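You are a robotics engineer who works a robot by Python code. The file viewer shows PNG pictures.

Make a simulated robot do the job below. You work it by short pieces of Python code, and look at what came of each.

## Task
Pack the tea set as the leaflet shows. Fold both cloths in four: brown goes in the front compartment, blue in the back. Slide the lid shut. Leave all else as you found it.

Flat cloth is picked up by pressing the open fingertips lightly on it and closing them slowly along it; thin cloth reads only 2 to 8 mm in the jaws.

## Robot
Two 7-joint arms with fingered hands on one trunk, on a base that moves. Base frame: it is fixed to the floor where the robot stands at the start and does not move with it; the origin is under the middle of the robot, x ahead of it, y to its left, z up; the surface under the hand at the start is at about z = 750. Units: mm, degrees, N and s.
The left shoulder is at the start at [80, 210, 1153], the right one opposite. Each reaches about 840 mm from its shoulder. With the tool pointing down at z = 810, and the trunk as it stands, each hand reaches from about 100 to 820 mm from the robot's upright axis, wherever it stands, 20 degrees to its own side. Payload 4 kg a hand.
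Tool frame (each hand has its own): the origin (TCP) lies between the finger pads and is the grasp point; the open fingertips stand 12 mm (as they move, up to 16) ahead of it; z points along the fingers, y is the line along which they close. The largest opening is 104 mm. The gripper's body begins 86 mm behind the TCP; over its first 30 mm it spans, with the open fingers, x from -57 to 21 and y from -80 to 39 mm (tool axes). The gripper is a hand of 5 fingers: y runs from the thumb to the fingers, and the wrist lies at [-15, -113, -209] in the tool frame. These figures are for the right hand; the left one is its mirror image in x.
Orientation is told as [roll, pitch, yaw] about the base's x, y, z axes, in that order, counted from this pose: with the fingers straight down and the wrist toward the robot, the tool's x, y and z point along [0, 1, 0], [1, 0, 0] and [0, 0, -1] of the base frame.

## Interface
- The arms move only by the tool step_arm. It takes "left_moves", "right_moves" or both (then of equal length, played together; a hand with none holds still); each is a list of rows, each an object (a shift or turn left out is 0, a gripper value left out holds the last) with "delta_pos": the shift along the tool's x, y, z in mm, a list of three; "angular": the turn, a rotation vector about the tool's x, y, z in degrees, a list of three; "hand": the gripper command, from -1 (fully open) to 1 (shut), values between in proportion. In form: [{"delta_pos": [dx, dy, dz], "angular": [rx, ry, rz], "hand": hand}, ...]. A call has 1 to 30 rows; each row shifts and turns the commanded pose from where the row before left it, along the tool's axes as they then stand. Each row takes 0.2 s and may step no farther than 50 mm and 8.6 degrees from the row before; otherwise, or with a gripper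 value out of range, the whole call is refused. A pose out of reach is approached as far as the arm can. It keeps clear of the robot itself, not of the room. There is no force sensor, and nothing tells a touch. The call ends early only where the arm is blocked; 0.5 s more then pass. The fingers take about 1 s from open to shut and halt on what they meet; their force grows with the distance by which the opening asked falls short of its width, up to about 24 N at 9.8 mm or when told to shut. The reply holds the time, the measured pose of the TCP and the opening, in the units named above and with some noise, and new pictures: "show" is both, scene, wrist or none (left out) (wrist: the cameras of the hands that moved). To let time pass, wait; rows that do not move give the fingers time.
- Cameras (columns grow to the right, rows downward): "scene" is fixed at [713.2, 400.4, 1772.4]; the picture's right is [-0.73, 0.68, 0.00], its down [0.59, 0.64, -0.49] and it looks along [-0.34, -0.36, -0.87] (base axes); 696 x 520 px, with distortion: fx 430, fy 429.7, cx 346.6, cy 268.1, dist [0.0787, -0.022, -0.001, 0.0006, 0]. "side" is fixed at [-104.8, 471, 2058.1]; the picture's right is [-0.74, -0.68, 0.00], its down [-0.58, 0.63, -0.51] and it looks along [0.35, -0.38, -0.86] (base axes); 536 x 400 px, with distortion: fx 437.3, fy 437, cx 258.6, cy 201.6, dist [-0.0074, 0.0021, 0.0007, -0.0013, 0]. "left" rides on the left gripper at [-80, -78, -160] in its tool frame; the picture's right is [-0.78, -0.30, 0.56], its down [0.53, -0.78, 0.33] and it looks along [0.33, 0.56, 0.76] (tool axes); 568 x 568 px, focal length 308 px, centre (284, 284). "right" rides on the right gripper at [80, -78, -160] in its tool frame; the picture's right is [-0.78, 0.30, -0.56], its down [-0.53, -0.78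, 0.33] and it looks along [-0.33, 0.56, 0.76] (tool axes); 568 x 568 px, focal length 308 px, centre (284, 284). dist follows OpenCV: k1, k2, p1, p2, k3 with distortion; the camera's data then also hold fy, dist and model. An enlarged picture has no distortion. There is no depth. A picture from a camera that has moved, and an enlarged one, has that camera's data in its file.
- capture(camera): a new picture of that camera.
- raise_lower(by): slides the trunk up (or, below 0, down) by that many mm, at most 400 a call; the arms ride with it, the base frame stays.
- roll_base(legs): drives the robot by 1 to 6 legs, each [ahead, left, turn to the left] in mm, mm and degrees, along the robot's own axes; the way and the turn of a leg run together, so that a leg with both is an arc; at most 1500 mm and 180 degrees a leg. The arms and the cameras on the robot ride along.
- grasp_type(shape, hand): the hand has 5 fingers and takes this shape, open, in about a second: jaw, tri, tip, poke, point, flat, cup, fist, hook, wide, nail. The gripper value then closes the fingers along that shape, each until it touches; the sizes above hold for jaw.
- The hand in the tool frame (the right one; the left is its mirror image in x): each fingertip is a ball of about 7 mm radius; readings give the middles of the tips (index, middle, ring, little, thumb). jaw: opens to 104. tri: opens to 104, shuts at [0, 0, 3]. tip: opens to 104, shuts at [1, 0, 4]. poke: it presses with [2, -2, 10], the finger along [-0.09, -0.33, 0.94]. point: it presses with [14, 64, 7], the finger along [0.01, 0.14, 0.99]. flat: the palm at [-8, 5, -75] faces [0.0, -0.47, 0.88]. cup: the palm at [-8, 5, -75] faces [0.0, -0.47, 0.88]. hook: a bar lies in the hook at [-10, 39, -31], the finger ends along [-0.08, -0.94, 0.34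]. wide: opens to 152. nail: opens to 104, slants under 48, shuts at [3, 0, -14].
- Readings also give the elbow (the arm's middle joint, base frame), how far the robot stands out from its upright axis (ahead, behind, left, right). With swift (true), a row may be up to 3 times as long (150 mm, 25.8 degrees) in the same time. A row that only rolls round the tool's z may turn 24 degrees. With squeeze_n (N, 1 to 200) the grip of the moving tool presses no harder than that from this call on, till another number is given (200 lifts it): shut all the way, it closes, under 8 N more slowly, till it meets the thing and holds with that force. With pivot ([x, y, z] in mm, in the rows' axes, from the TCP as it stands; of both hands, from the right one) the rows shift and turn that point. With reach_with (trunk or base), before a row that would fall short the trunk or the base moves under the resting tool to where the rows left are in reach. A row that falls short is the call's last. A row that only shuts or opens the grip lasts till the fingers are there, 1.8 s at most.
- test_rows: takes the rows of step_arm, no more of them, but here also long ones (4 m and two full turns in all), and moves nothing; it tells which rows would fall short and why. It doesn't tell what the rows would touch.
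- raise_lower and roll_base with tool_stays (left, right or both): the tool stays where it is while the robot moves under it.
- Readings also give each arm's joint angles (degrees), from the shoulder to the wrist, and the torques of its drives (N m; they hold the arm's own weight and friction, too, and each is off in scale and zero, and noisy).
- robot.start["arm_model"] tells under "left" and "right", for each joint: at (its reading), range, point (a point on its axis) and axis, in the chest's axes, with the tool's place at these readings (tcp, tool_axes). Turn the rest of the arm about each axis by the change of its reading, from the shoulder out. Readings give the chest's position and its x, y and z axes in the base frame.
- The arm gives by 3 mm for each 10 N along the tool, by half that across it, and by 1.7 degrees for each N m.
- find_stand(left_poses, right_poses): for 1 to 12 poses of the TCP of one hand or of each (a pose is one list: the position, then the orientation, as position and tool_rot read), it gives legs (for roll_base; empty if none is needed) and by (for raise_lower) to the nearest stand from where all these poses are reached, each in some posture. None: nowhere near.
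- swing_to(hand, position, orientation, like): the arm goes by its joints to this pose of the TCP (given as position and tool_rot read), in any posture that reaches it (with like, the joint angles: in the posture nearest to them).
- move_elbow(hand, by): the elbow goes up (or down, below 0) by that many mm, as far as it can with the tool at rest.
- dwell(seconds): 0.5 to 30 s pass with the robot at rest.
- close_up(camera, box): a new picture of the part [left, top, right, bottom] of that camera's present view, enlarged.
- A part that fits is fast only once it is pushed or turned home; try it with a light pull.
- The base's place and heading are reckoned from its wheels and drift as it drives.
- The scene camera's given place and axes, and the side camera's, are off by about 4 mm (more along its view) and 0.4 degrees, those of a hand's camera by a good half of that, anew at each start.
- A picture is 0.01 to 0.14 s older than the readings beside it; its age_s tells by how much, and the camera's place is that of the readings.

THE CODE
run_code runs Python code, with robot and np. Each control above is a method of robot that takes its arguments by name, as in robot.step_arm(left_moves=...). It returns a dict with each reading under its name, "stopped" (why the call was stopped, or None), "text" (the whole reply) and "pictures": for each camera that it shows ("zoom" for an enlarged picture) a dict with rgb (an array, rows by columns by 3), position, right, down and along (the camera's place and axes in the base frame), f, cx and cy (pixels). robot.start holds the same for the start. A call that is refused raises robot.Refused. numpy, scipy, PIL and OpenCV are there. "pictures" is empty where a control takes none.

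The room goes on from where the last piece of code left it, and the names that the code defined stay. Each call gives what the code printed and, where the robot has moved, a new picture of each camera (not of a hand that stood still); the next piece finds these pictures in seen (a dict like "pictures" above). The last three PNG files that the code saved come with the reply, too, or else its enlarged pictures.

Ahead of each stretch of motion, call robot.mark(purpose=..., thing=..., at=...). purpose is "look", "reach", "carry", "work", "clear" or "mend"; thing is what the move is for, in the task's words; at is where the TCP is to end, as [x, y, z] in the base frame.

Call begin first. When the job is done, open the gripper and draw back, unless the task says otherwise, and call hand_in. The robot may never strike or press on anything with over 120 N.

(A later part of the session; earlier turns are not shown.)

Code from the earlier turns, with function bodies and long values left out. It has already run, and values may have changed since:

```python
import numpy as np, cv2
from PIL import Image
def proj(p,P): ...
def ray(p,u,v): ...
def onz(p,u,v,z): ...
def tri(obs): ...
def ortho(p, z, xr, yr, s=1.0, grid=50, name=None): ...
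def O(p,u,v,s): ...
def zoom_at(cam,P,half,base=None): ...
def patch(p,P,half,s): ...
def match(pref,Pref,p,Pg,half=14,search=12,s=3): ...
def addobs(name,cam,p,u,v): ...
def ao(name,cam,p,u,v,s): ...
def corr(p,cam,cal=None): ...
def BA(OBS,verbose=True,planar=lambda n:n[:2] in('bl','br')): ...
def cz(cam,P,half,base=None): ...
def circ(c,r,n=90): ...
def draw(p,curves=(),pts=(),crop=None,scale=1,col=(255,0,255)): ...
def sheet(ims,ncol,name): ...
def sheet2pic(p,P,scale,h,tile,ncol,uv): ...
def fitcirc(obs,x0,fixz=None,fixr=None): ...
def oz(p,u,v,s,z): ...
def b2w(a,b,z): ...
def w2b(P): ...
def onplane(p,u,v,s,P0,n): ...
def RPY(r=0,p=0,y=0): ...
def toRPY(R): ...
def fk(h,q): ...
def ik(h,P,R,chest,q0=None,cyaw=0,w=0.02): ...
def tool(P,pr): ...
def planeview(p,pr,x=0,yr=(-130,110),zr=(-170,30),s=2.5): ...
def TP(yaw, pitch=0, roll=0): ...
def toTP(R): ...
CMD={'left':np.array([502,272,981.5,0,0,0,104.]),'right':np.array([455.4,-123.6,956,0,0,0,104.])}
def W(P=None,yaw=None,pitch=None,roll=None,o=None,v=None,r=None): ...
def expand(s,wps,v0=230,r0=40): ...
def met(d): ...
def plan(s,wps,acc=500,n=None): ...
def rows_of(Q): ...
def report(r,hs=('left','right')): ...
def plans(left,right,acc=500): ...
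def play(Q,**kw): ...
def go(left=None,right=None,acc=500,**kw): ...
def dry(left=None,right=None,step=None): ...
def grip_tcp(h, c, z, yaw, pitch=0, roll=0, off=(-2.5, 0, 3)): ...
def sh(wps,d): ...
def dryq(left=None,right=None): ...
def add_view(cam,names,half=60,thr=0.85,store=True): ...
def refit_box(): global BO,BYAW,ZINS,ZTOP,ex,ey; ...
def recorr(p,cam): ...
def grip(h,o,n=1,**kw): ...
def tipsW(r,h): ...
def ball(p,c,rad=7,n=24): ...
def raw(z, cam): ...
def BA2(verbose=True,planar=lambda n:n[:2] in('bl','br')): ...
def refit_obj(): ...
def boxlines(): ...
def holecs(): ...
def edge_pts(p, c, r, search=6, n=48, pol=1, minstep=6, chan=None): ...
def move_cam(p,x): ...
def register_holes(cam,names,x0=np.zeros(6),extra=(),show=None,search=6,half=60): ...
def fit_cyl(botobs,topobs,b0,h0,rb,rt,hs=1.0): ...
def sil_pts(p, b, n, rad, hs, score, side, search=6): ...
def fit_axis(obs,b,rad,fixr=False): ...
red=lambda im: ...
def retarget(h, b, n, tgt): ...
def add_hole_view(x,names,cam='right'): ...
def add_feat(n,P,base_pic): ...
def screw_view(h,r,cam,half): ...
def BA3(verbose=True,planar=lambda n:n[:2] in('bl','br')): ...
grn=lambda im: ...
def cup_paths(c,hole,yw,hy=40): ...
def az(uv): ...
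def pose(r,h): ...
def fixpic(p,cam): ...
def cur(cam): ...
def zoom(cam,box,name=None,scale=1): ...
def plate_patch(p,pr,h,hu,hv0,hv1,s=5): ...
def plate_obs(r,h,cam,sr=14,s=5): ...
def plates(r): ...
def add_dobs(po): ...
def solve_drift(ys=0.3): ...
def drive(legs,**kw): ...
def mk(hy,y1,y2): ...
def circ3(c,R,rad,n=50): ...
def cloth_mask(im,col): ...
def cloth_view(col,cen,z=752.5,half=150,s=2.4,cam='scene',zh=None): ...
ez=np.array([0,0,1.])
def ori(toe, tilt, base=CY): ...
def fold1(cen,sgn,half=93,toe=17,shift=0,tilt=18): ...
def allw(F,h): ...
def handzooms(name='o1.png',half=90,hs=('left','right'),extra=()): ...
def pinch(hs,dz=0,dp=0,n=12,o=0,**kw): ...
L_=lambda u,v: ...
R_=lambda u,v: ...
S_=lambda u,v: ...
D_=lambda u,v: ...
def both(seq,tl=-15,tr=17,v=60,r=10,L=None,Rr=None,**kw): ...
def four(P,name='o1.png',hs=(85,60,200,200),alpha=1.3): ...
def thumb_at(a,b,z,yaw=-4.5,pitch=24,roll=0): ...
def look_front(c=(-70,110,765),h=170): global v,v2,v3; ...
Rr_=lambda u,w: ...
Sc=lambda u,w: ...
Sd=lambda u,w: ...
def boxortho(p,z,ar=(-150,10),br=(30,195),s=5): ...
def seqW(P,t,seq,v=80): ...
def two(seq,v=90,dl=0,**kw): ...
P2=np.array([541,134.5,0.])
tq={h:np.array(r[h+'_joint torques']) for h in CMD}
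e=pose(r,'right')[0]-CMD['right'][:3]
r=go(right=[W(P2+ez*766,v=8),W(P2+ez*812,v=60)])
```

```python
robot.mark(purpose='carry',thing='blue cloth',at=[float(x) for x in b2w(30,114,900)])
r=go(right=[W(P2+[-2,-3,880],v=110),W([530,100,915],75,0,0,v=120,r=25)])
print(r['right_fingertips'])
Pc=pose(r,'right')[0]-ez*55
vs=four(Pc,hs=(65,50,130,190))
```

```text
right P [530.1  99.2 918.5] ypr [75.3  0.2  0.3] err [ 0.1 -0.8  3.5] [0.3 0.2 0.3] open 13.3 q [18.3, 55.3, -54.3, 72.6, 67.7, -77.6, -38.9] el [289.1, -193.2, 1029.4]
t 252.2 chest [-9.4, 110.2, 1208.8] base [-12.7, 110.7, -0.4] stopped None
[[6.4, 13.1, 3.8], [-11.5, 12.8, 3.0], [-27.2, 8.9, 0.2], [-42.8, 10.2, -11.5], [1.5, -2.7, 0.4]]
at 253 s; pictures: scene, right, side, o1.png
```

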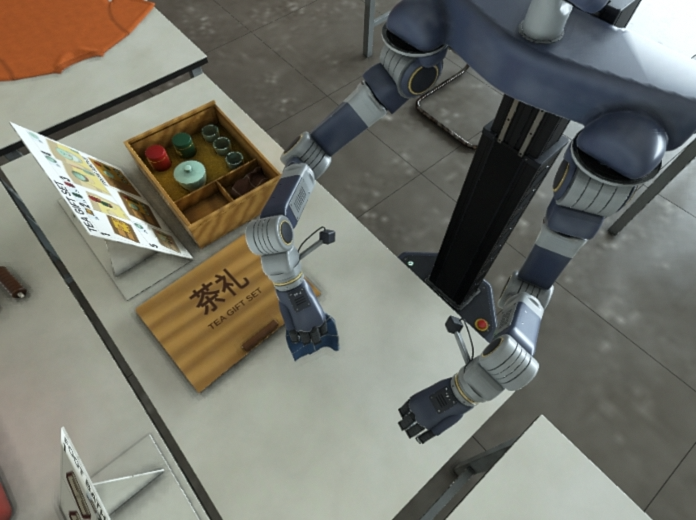

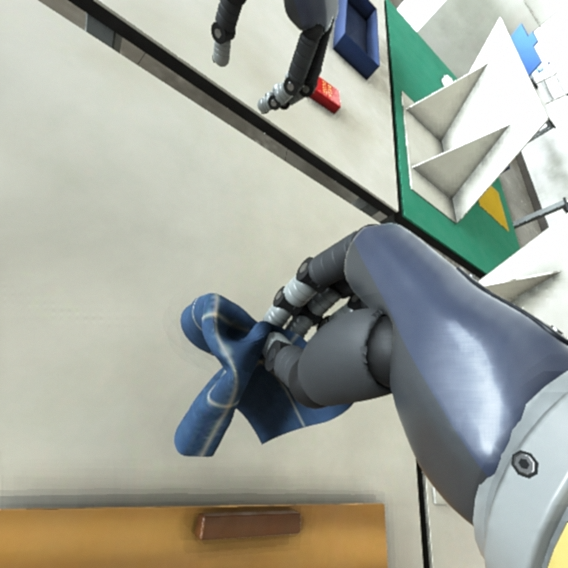

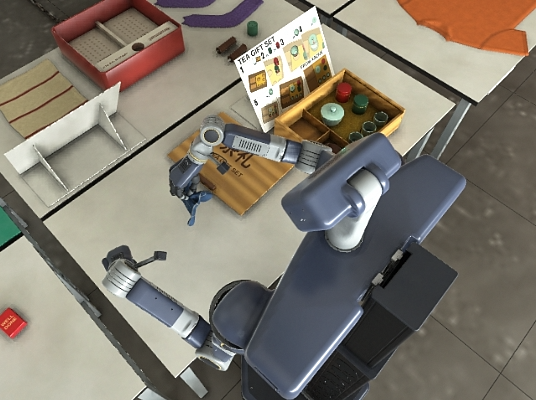

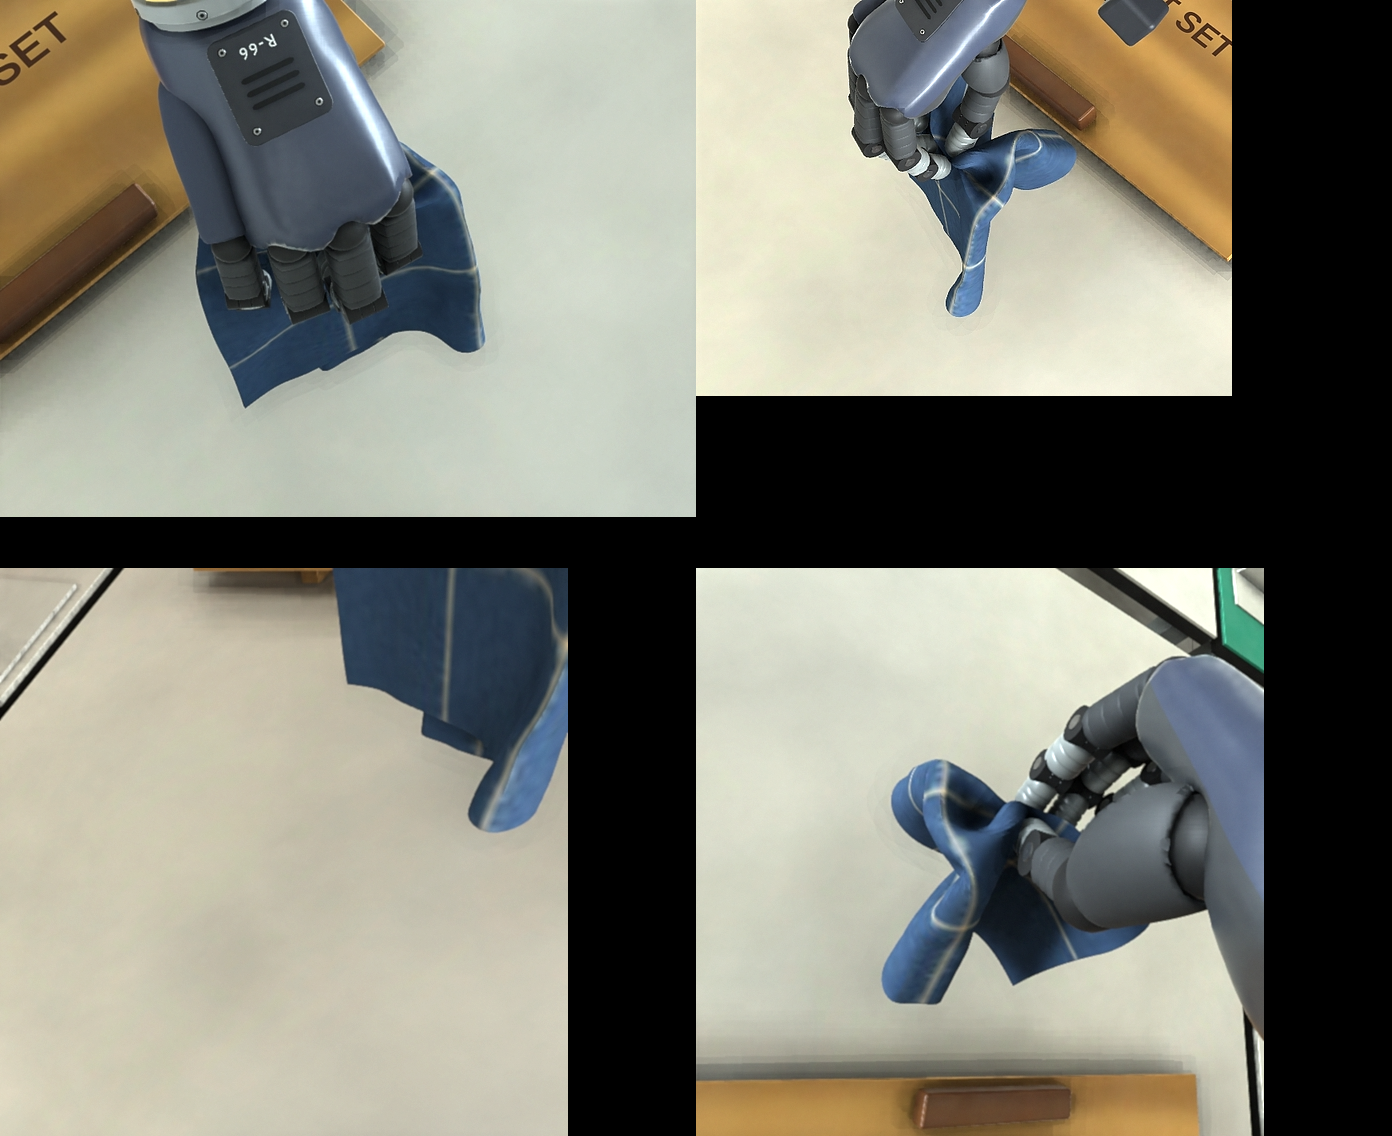

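```python
pr=pose(r,'right')
for n,obs in [('F tube end',[S_(478,350),D_(960,315),L_(490,830)]),('F q cross tube',[S_(474,269),D_(966,267)]),('mid cross',[S_(430,172),D_(996,200),R_(938,793)]),('F open corner',[S_(245,407),L_(347,684)]),('F line end',[S_(354,350),L_(445,718)]),('F inner corner',[S_(322,370),L_(422,735)]),('T tube end',[D_(1068,160),R_(925,1003)]),('T q cross',[D_(1026,141),R_(956,925)]),('T open corner?',[R_(1013,985),L_(422,735)])]:
    X,res=tri(obs); print(n,np.round(tool(X,pr),1),np.round(res,1))
ims=[cv2.convertScaleAbs(cv2.resize(cz(c,Pc,h)['rgb'],None,fx=s,fy=s,interpolation=cv2.INTER_CUBIC),alpha=1.5) for c,h,s in [('right',130,1.5),('side',35,1.8)]]
sheet(ims,2,'o2.png')
```

```text
F tube end [ 40.7  35.7 108.9] [2.6 2.6 2.4]
F q cross tube [47.2 23.9 52.7] [0.1 0.1]
mid cross [42.6 -4.6  5.5] [0.8 1.4 2. ]
F open corner [-59.9  14.5 105.7] [0.2 0.2]
F line end [ -7.8  14.8 101.5] [0.7 0.7]
F inner corner [-22.9  11.5 117.4] [0.1 0.1]
T tube end [-16.3 -69.3  95.4] [6.8 6.8]
T q cross [  8.1 -41.3  20.9] [0.9 0.9]
T open corner? [-104.   -35.1  186.1] [14.5 14.5]
at 253 s; pictures: o2.png
```

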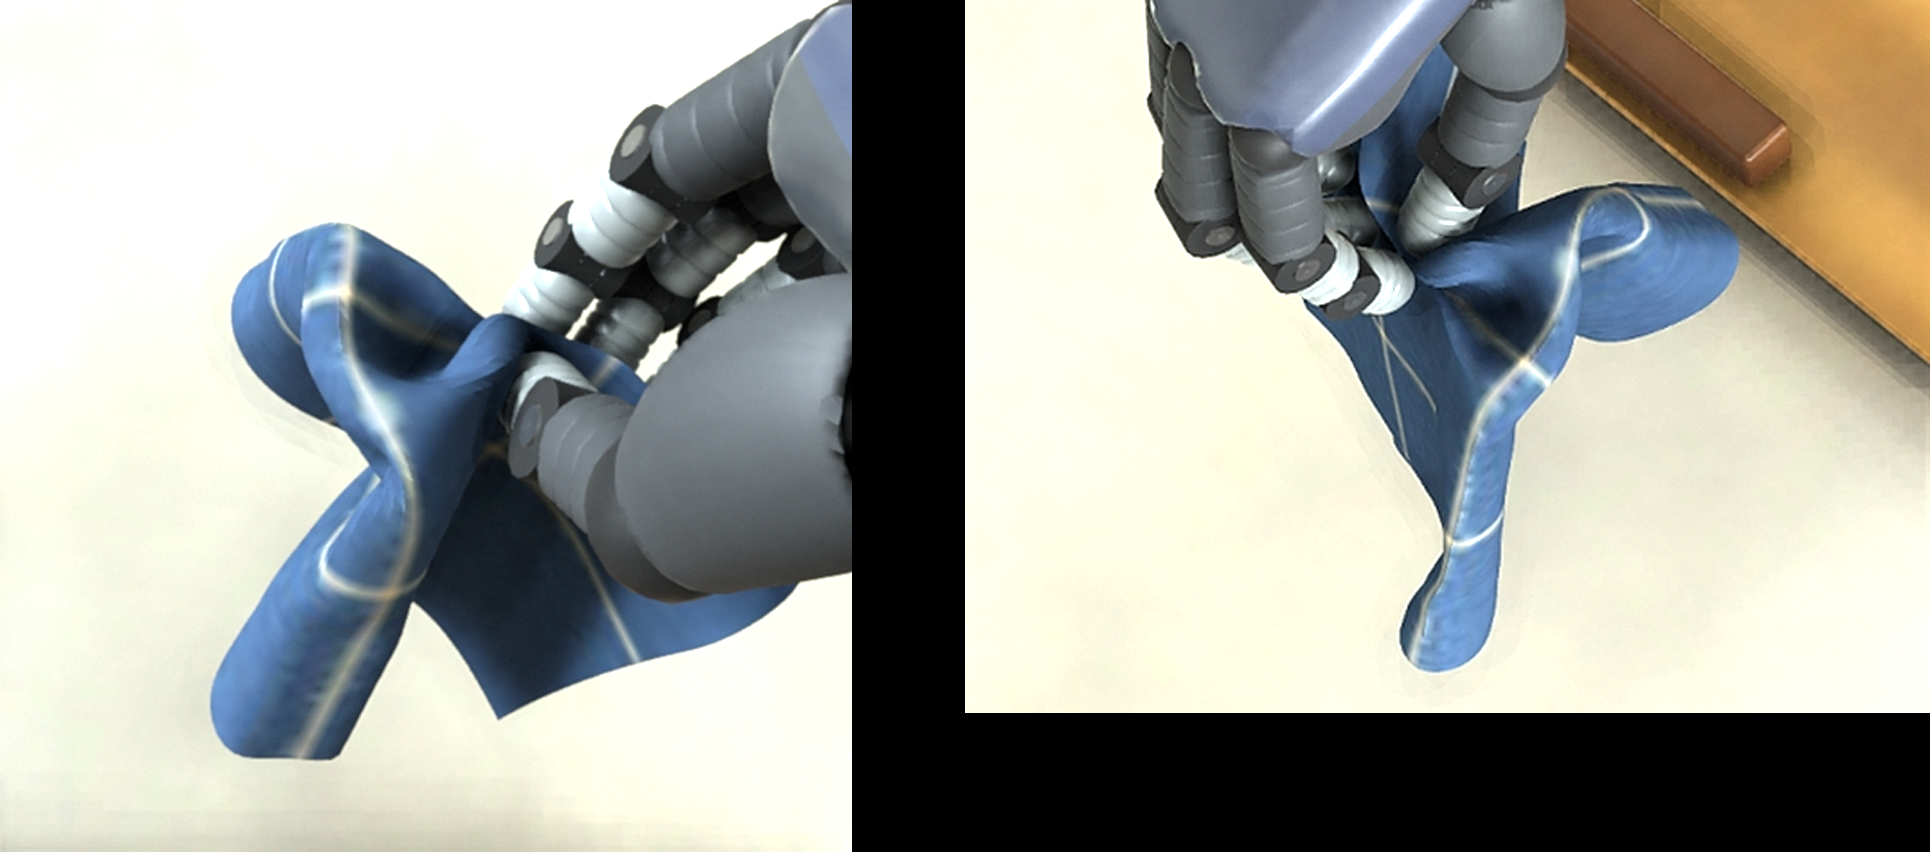

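```python
def onplane_tool(o,axis,val,pr):
    p,u,w=o; d=pr[1].T@ray(p,u,w); c=tool(p['position'],pr); return c+d*(val-c[axis])/d[axis]
for y in (-5,-15,-25,-35): print(y,np.round(onplane_tool(R_(1013,985),1,y,pr)),np.round(onplane_tool(R_(1075,957),1,y,pr)))
for z in (65,75,85): print(z,np.round(onplane_tool(R_(921,1003),2,z,pr)),np.round(onplane_tool(D_(1066,152),2,z,pr)))
car=[W([515,-150,985],25,0,0,v=200,r=35),W(b2w(25,122,990),-4.5,0,0,v=180,r=30),W(b2w(18,120,905),v=110)]
lay=[W(b2w(22,120,865)),W(b2w(60,120,828),-4.5,8,0),W(b2w(105,120,790),-4.5,20,0)]
print(dryq(right=car+lay))
```

```text
-5 [-222.   -5.  365.] [-127.   -5.  127.]
-15 [-180.  -15.  291.] [-98. -15.  86.]
-25 [-138.  -25.  217.] [-69. -25.  46.]
-35 [-95. -35. 144.] [-40. -35.   6.]
65 [ -9. -67.  65.] [  2. -68.  65.]
75 [-13. -67.  75.] [ -4. -70.  75.]
85 [-16. -66.  85.] [ -9. -72.  85.]
23 rows: every row is in reach
at 253 s; pictures: scene, side
```

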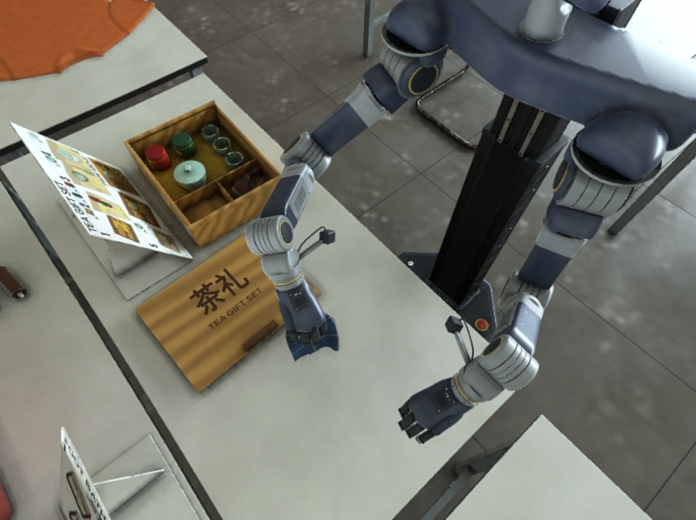

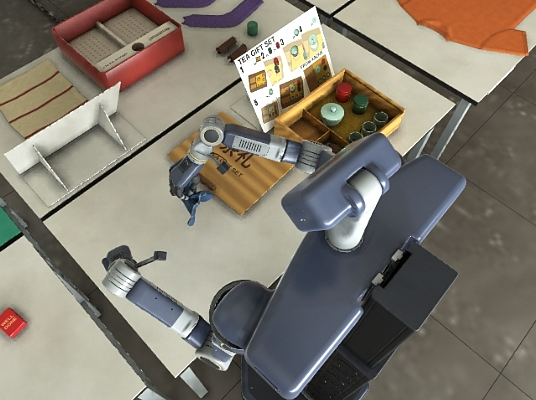

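```python
end=b2w(14,122,905)
robot.mark(purpose='carry',thing='blue cloth',at=[float(x) for x in b2w(105,120,790)])
car=[W([510,-140,985],25,0,0,v=190,r=32),W(b2w(20,122,995),-4.5,0,0,v=170,r=30),W(end,v=100)]
r=go(right=car)
pr=pose(r,'right'); print(w2b(pr[0]))
Pc=pr[0]-ez*70
vs=four(Pc,hs=(60,50,130,190),alpha=1.6)
```

```text
right P [ 433.9 -405.4  902.4] ypr [-4.4 -0.1  0.2] err [ 1.4 -1.3 -2.6] [0.2 0.1 0.1] open 13.2 q [79.3, 40.5, -42.4, 86.3, 45.1, -81.9, -24.4] el [87.5, -286.6, 970.4]
t 257.5 chest [-9.9, 108.4, 1207.4] base [-12.7, 110.7, -0.4] stopped None
[ 15.5 120.9 902.4]
at 258 s; pictures: scene, right, side, o1.png
```

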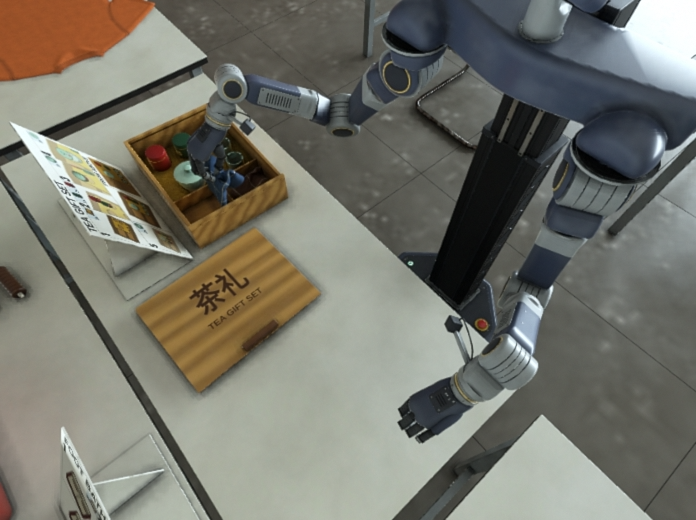

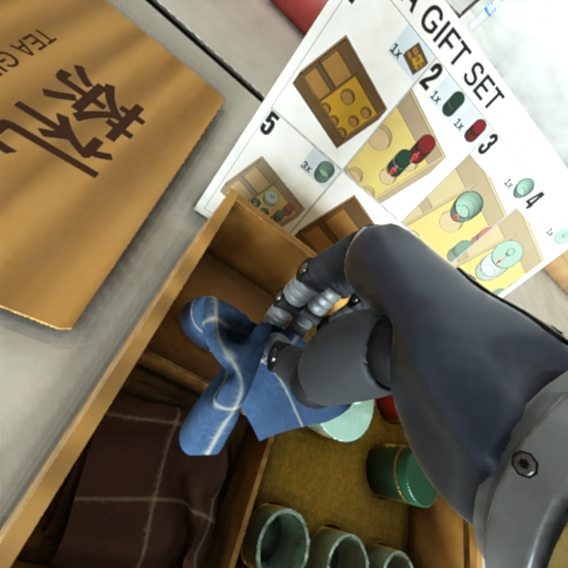

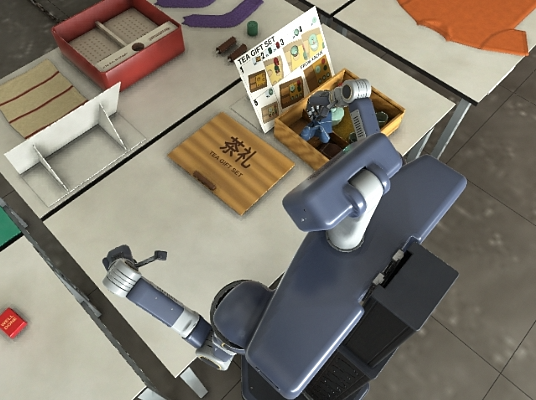

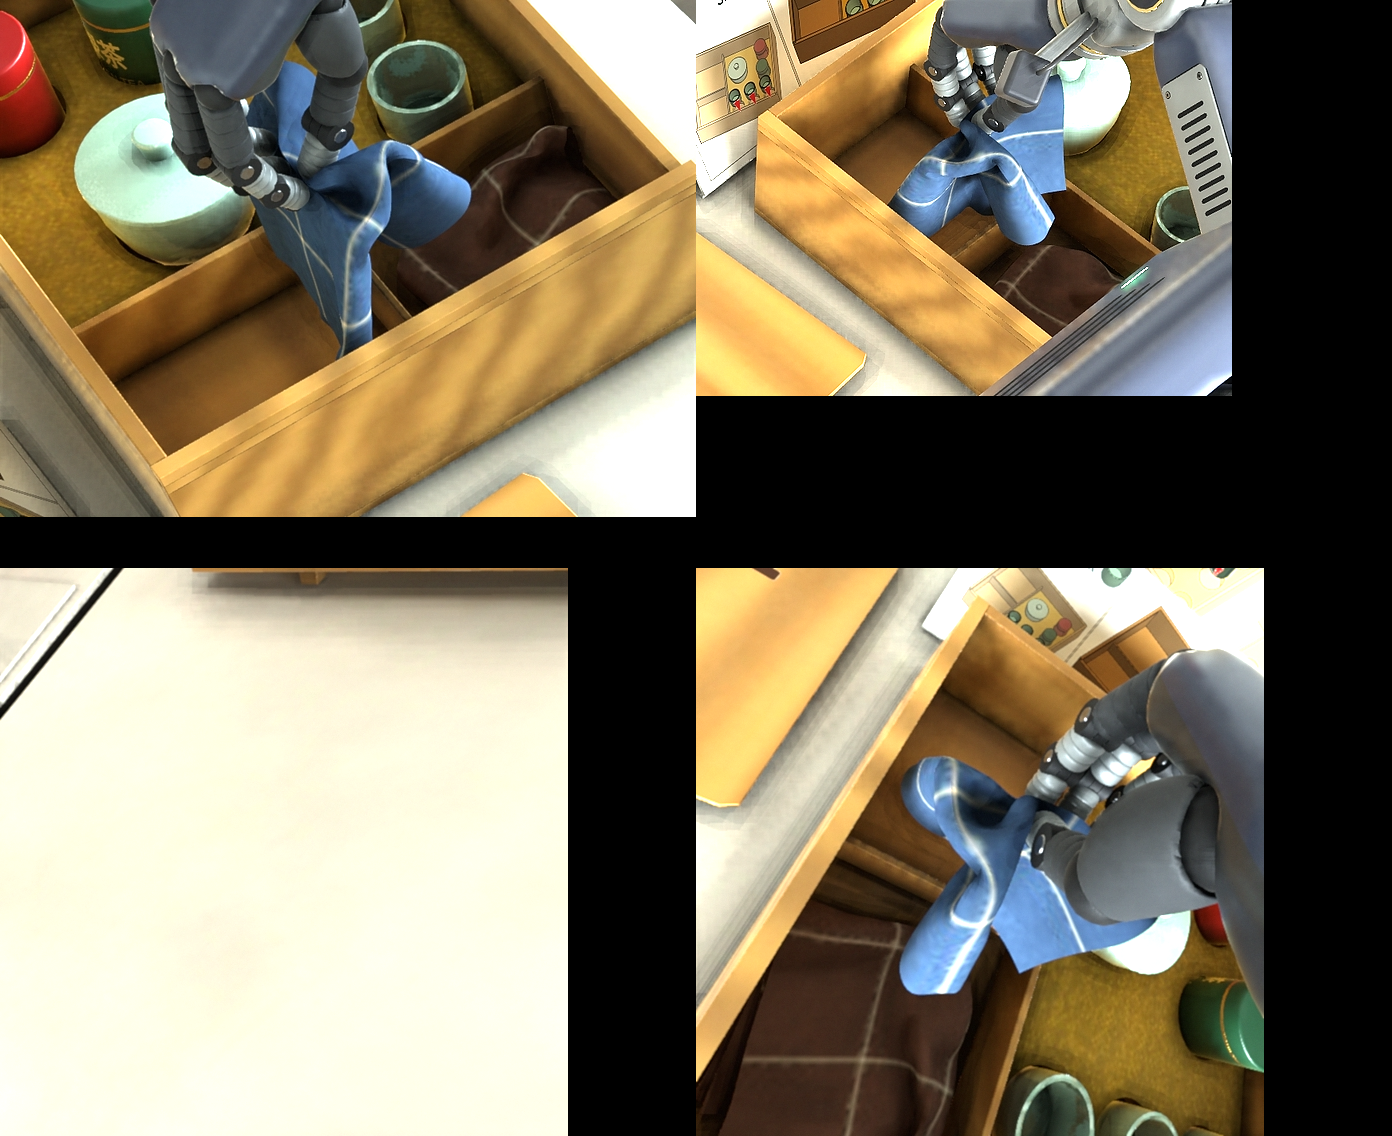

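```python
for n,obs in [('T open corner',[R_(1019,972),D_(1065,190)]),('T q edge',[R_(1083,950),D_(1063,130)]),('T tube end',[R_(945,993),D_(1052,222),S_(470,190)]),('T tube low',[R_(905,975),D_(1032,245)]),('T q cross',[R_(972,920),D_(1017,172),S_(420,155)]),('mid cross',[R_(948,793),D_(943,172),S_(372,215)])]:
    X,res=tri(obs); print(n,np.round(tool(X,pr),1),np.round(w2b(X),1),np.round(res,1))
ims=[cv2.convertScaleAbs(cv2.resize(cz(c,Pc,h)['rgb'],None,fx=s,fy=s,interpolation=cv2.INTER_CUBIC),alpha=1.5) for c,h,s in [('scene',40,1.35),('side',28,1.8)]]
sheet(ims,2,'o2.png')
```

```text
T open corner [-48.5 -43.1  69.7] [-27.7  72.5 832.6] [0.3 0.3]
T q edge [-48.  -31.7  19. ] [-16.2  72.9 883.3] [0.1 0.1]
T tube end [ -4.3 -66.6  54.2] [-51.2 116.7 848.3] [4.2 5.7 9.8]
T tube low [  9.7 -64.1  59.4] [-48.8 130.7 843.2] [0. 0.]
T q cross [ 15.3 -45.    2.2] [-29.6 136.2 900.4] [1.9 2.7 4.6]
mid cross [43.3 -9.3  0.7] [  6.2 164.1 901.9] [1.8 3.9 2.6]
at 258 s; pictures: o2.png
```

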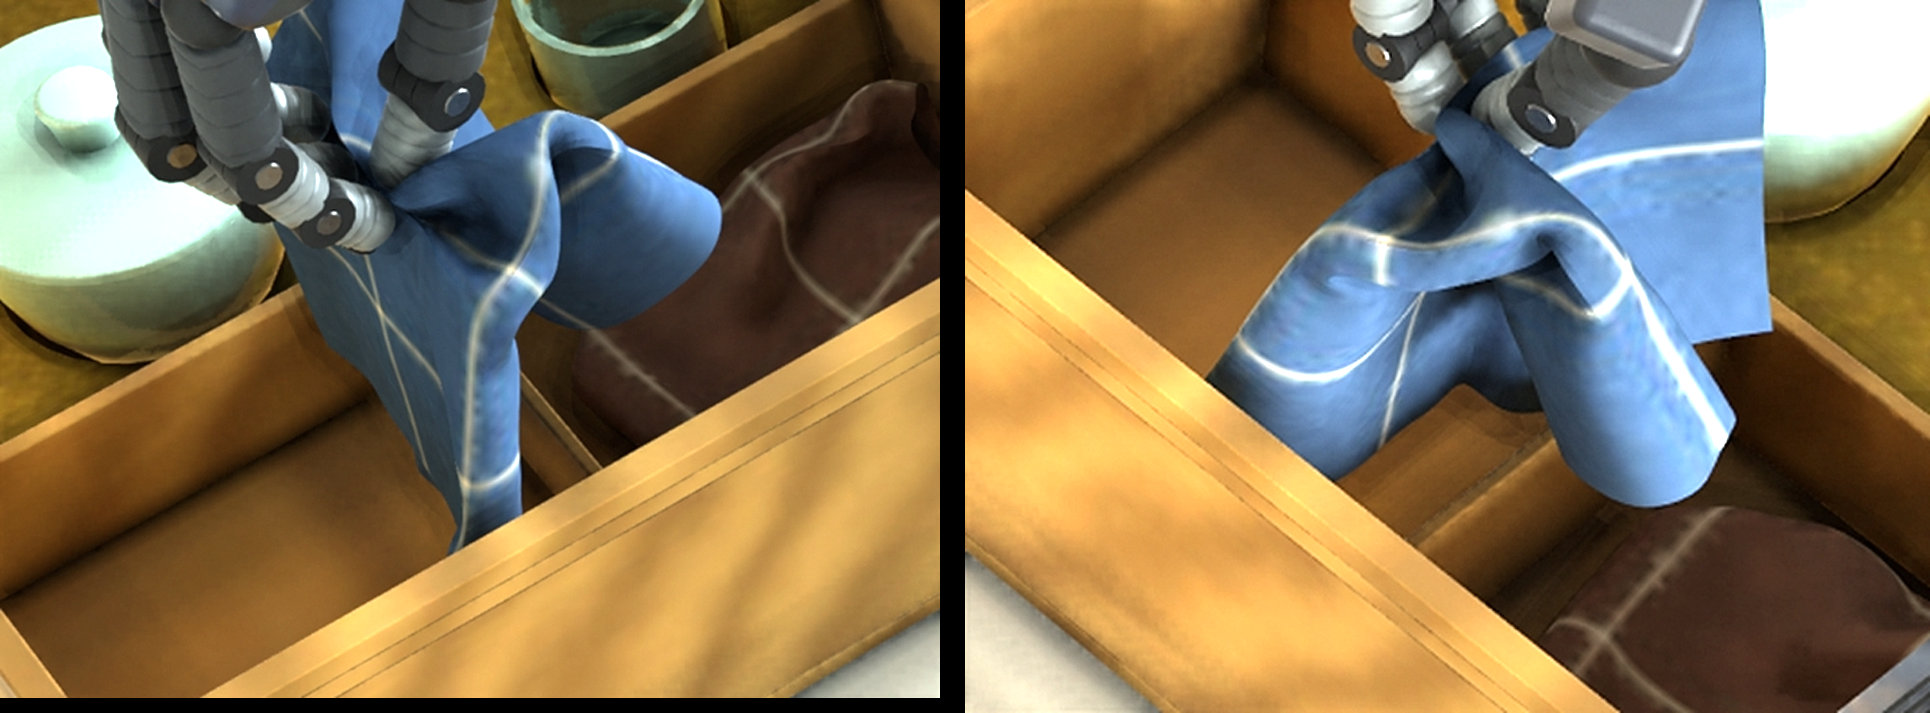

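```python
r=go(right=[W(b2w(-7,121,880),v=60),W(b2w(-4,121,863),v=50),W(b2w(24,121,856),-4.5,2,0,v=50),W(b2w(38,121,842),-4.5,4,0,v=45)])
pr=pose(r,'right'); print(w2b(pr[0]))
Pc=b2w(25,114,790)
vs=four(Pc,hs=(50,40,130,190),alpha=1.7)
```

```text
right P [ 457.  -407.   841.5] ypr [-4.4  3.7  0.3] err [ 0.6 -0.1 -0.5] [0.3 0.3 0.1] open 13.2 q [77.6, 34.4, -42.3, 78.6, 44.4, -69.0, -31.8] el [86.8, -261.1, 950.5]
t 260.2 chest [-9.8, 108.5, 1207.4] base [-12.7, 110.7, -0.4] stopped None
[ 38.6 121.  841.5]
at 260 s; pictures: scene, right, side, o1.png
```

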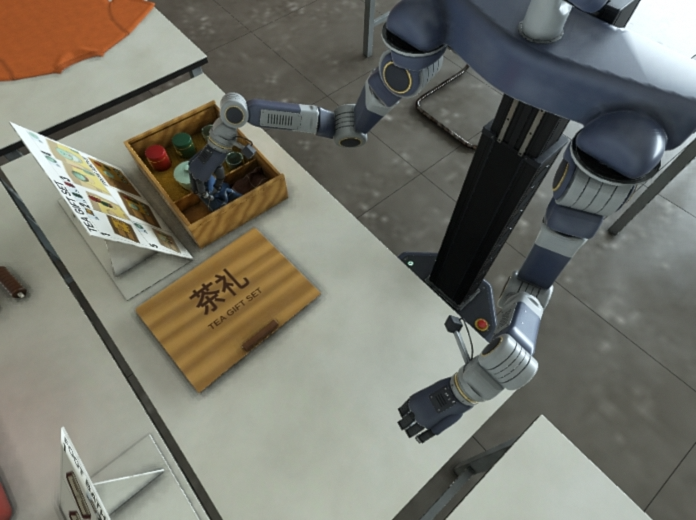

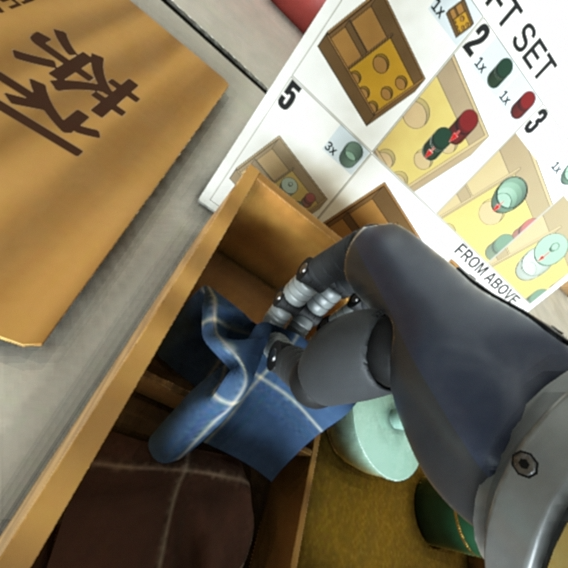

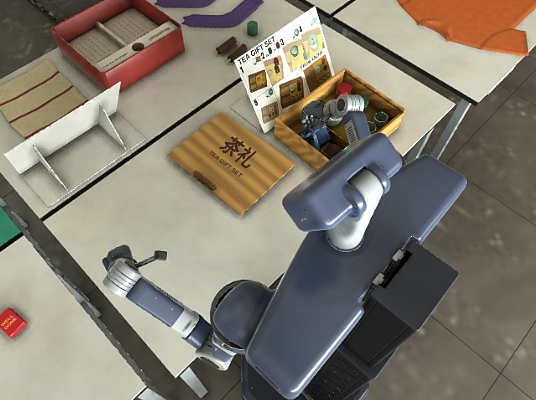

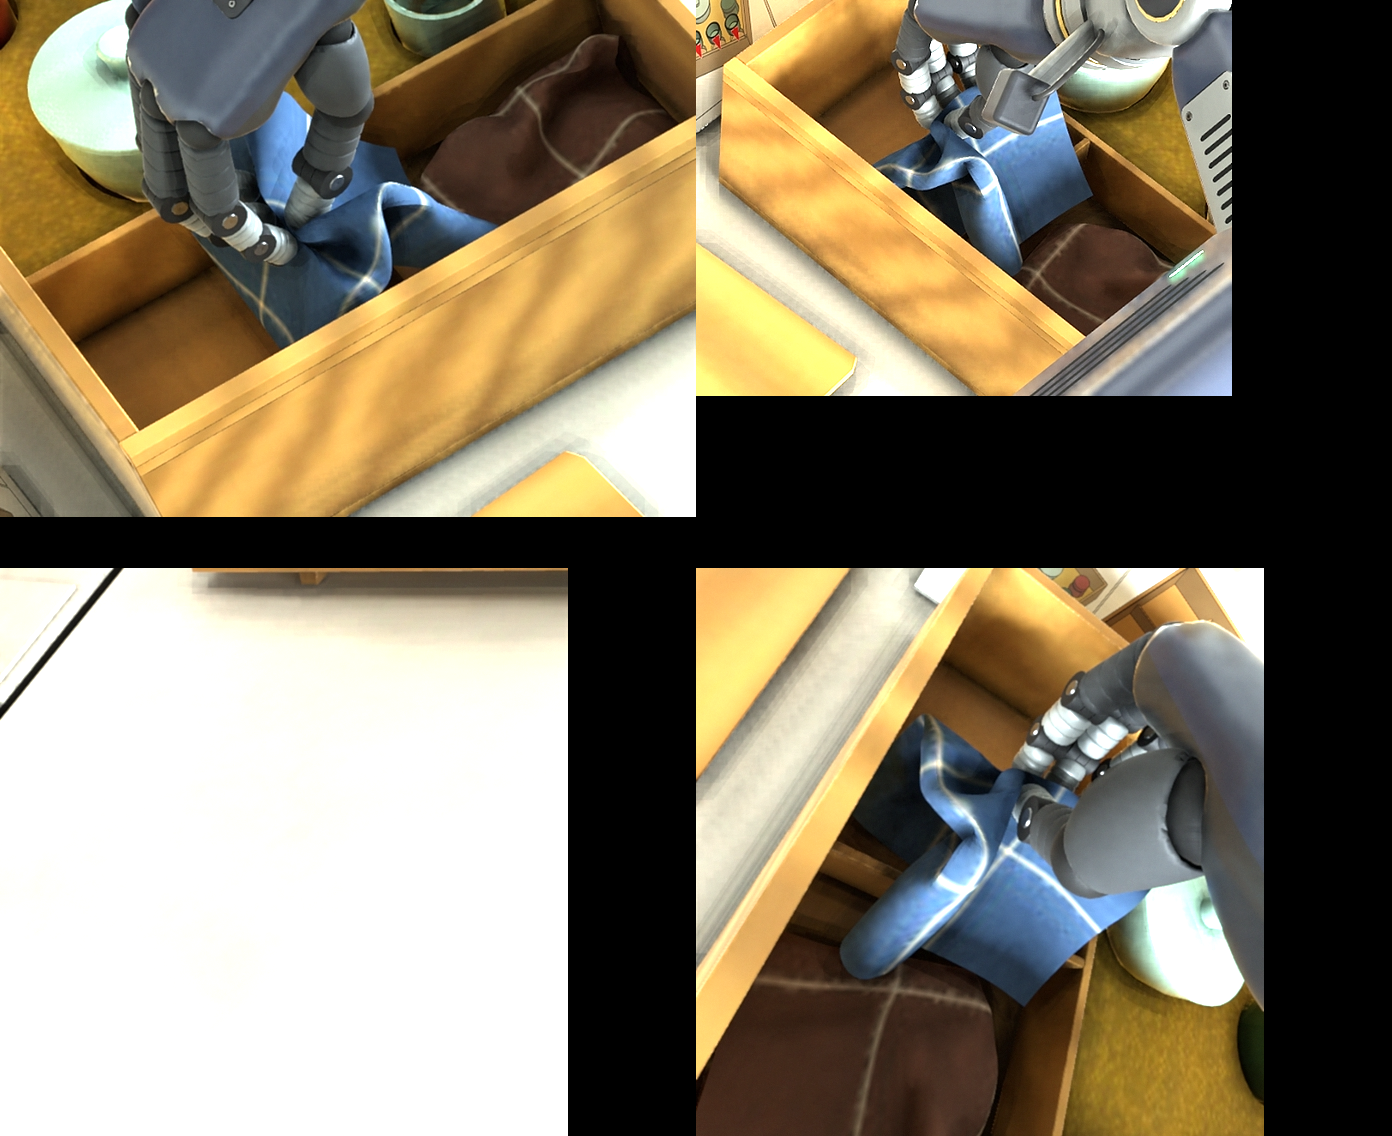

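```python
r=go(right=[W(b2w(58,120,815),-4.5,11,0,v=45,r=12),W(b2w(82,119,795),-4.5,18,0,v=45,r=12)])
pr=pose(r,'right'); print(w2b(pr[0]),r['right_joint torques'])
Pc=b2w(50,114,780)
vs=four(Pc,hs=(50,40,130,190),alpha=1.7)
```

```text
right P [ 501.8 -412.6  795.4] ypr [-4.3 17.8  0.3] err [ 1.7 -0.2  0.4] [0.3 0.2 0.3] open 13.2 q [75.5, 29.5, -41.0, 67.2, 57.5, -47.8, -49.6] el [86.9, -239.5, 940.1]
t 262.7 chest [-9.8, 108.5, 1207.9] base [-12.7, 110.7, -0.4] stopped None
[ 83.7 118.9 795.4] [0.45, 11.29, 1.44, 5.88, 0.61, 0.65, 0.09]
at 263 s; pictures: scene, right, side, o1.png
```

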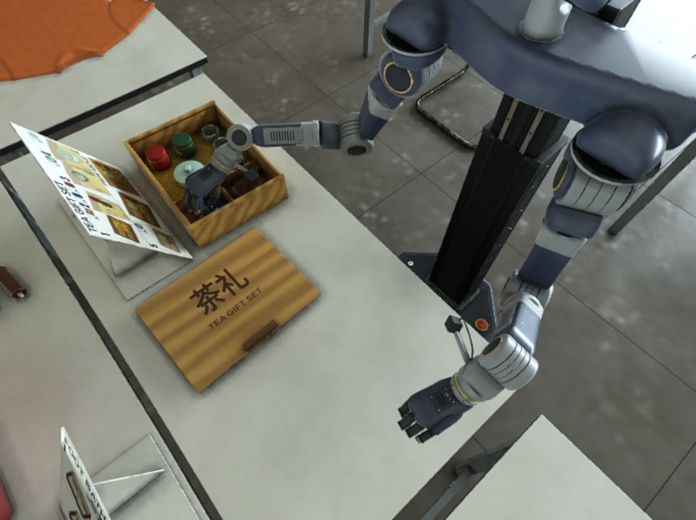

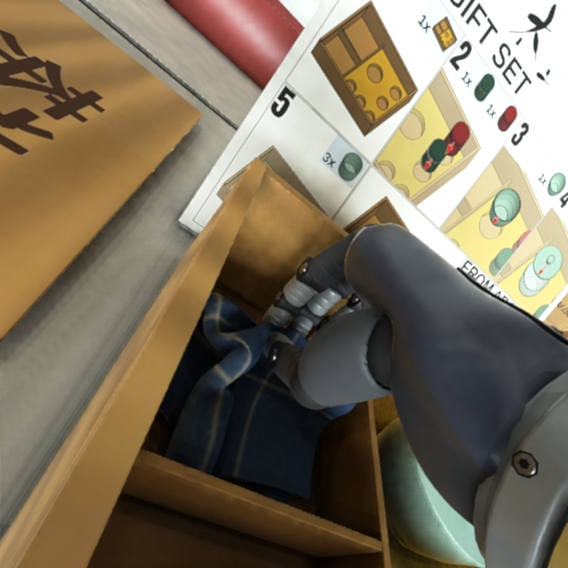

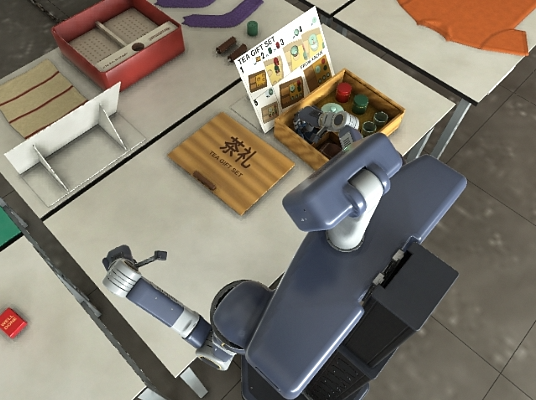

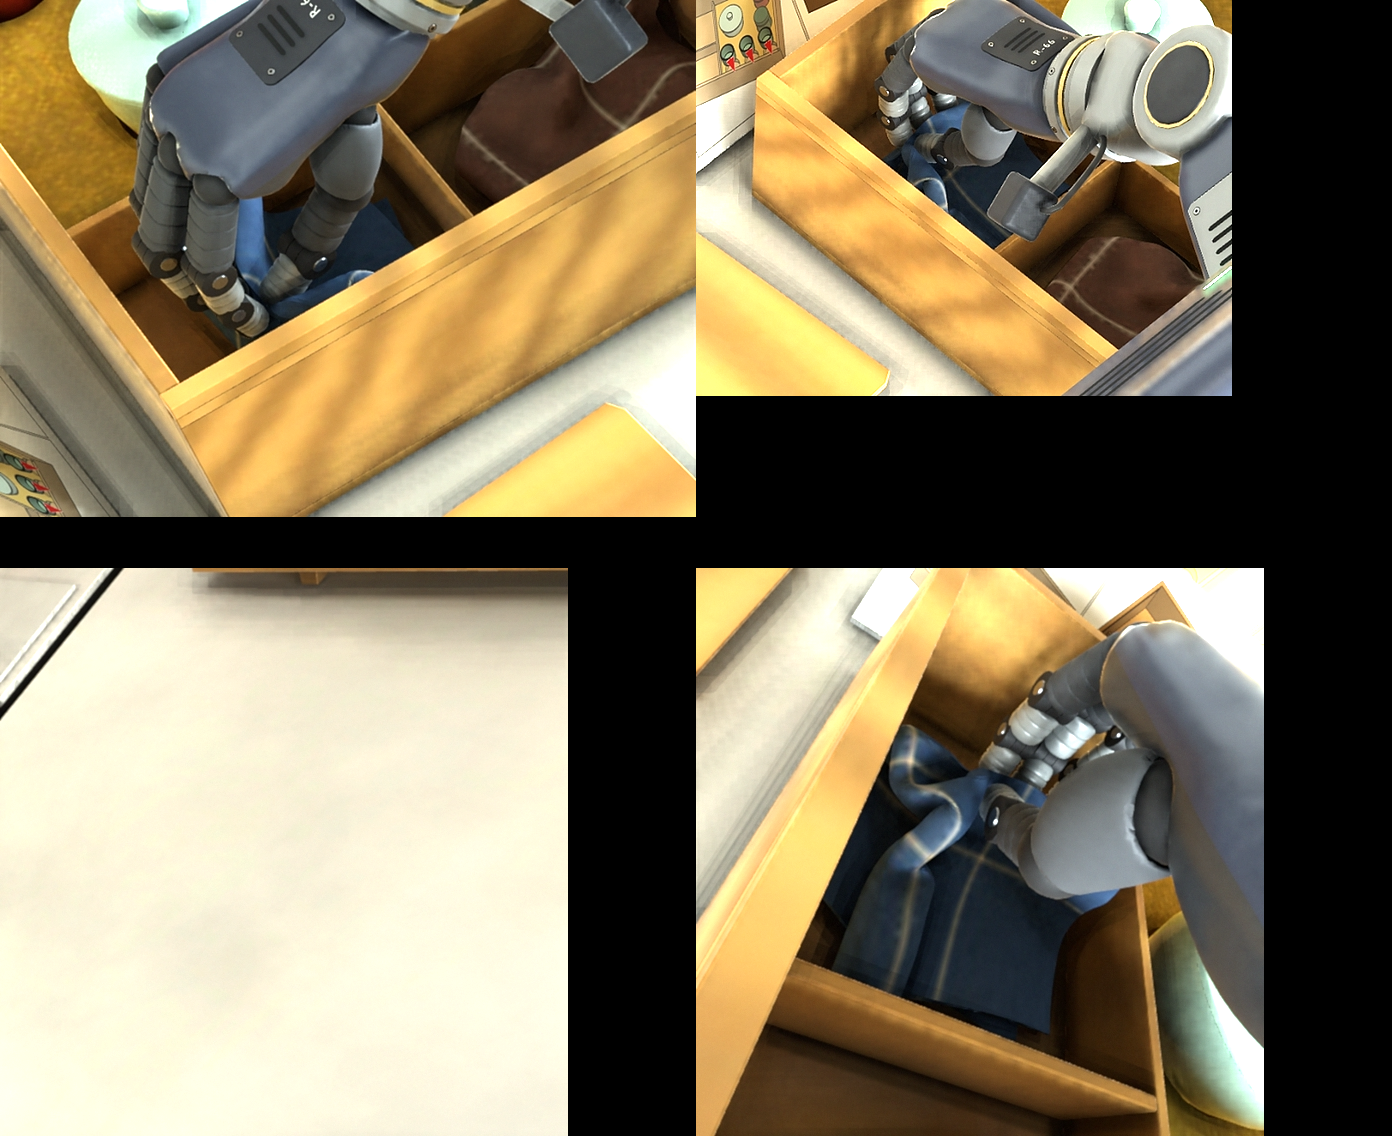

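```python
v=cz('right',b2w(45,114,765),130)
Image.fromarray(cv2.convertScaleAbs(cv2.resize(v['rgb'],None,fx=1.7,fy=1.7,interpolation=cv2.INTER_CUBIC),alpha=3)).save('o1.png')
Image.fromarray(cv2.convertScaleAbs(boxortho(vs['right'],761,ar=(-10,150)),alpha=3)).save('o2.png')
```

```text
at 263 s; pictures: o1.png, o2.png
```

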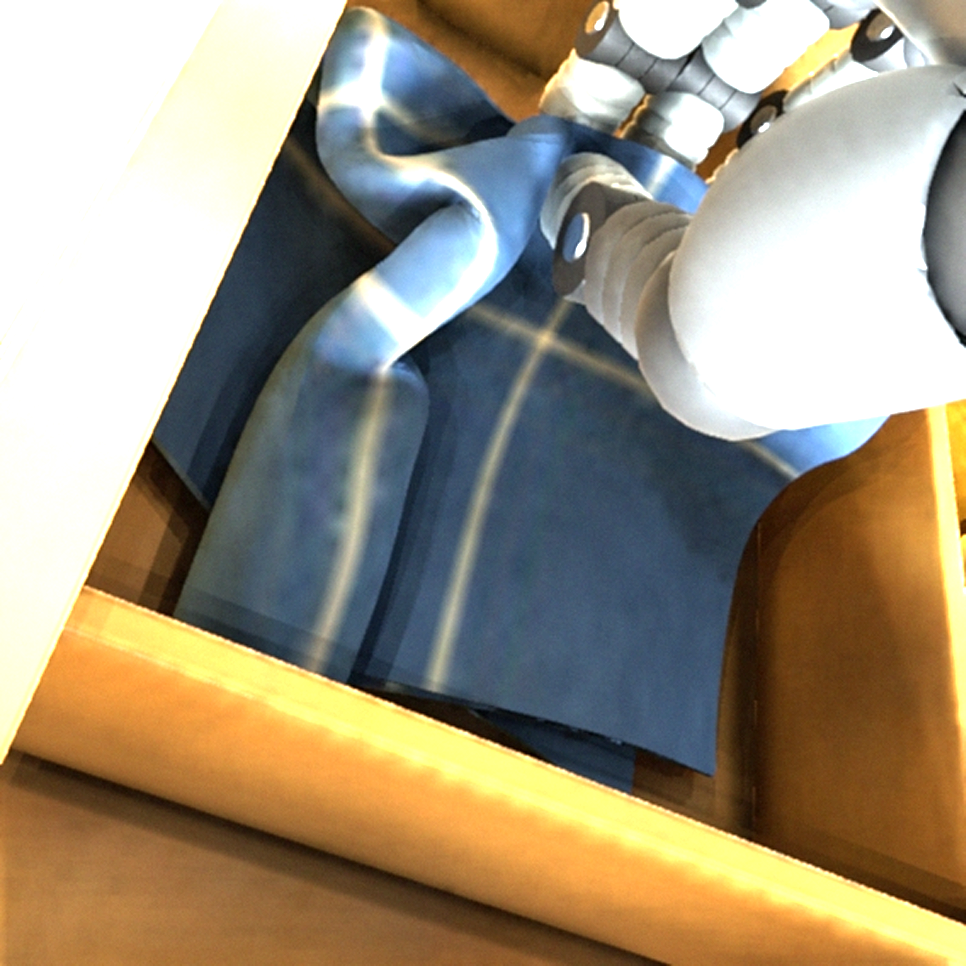

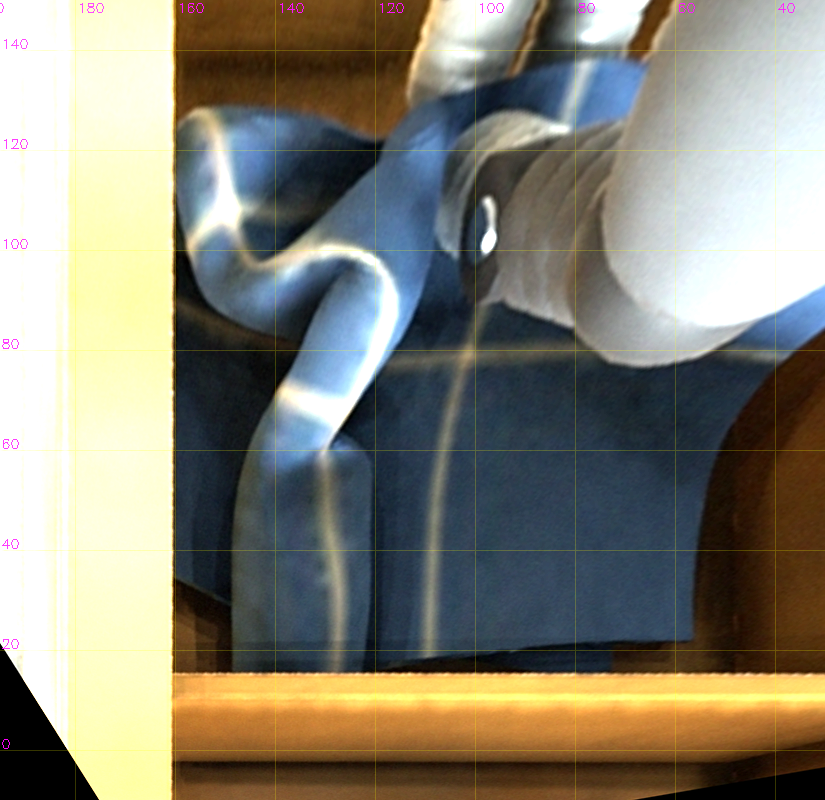

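```python
end=b2w(72,100,850)
robot.mark(purpose='clear',thing='blue cloth',at=[float(x) for x in end])
r=go(right=[W(b2w(86,119,789),-4.5,16,0,v=30),W(b2w(86,119,793),-4.5,14,0,o=28,v=12),W(b2w(84,116,825),v=60),W(end,-4.5,2,0,o=30,v=70,r=20)])
vz=cz('right',b2w(70,114,765),170)
Image.fromarray(cv2.convertScaleAbs(boxortho(vz,762,ar=(-10,150)),alpha=2.4)).save('o2.png')
X0=look_front(c=(70,114,765),h=130)
```

```text
right P [ 488.8 -431.5  850. ] ypr [-4.5  2.2  0.1] err [ 0.2 -1.   0. ] [ 0.1 -0.2 -0. ] open 28.9 q [71.5, 43.2, -42.0, 68.0, 46.7, -66.9, -30.0] el [114.6, -289.4, 982.7]
t 267.0 chest [-9.6, 108.4, 1207.9] base [-12.7, 110.7, -0.4] stopped None
at 267 s; pictures: scene, right, side, o2.png, o1.png
```

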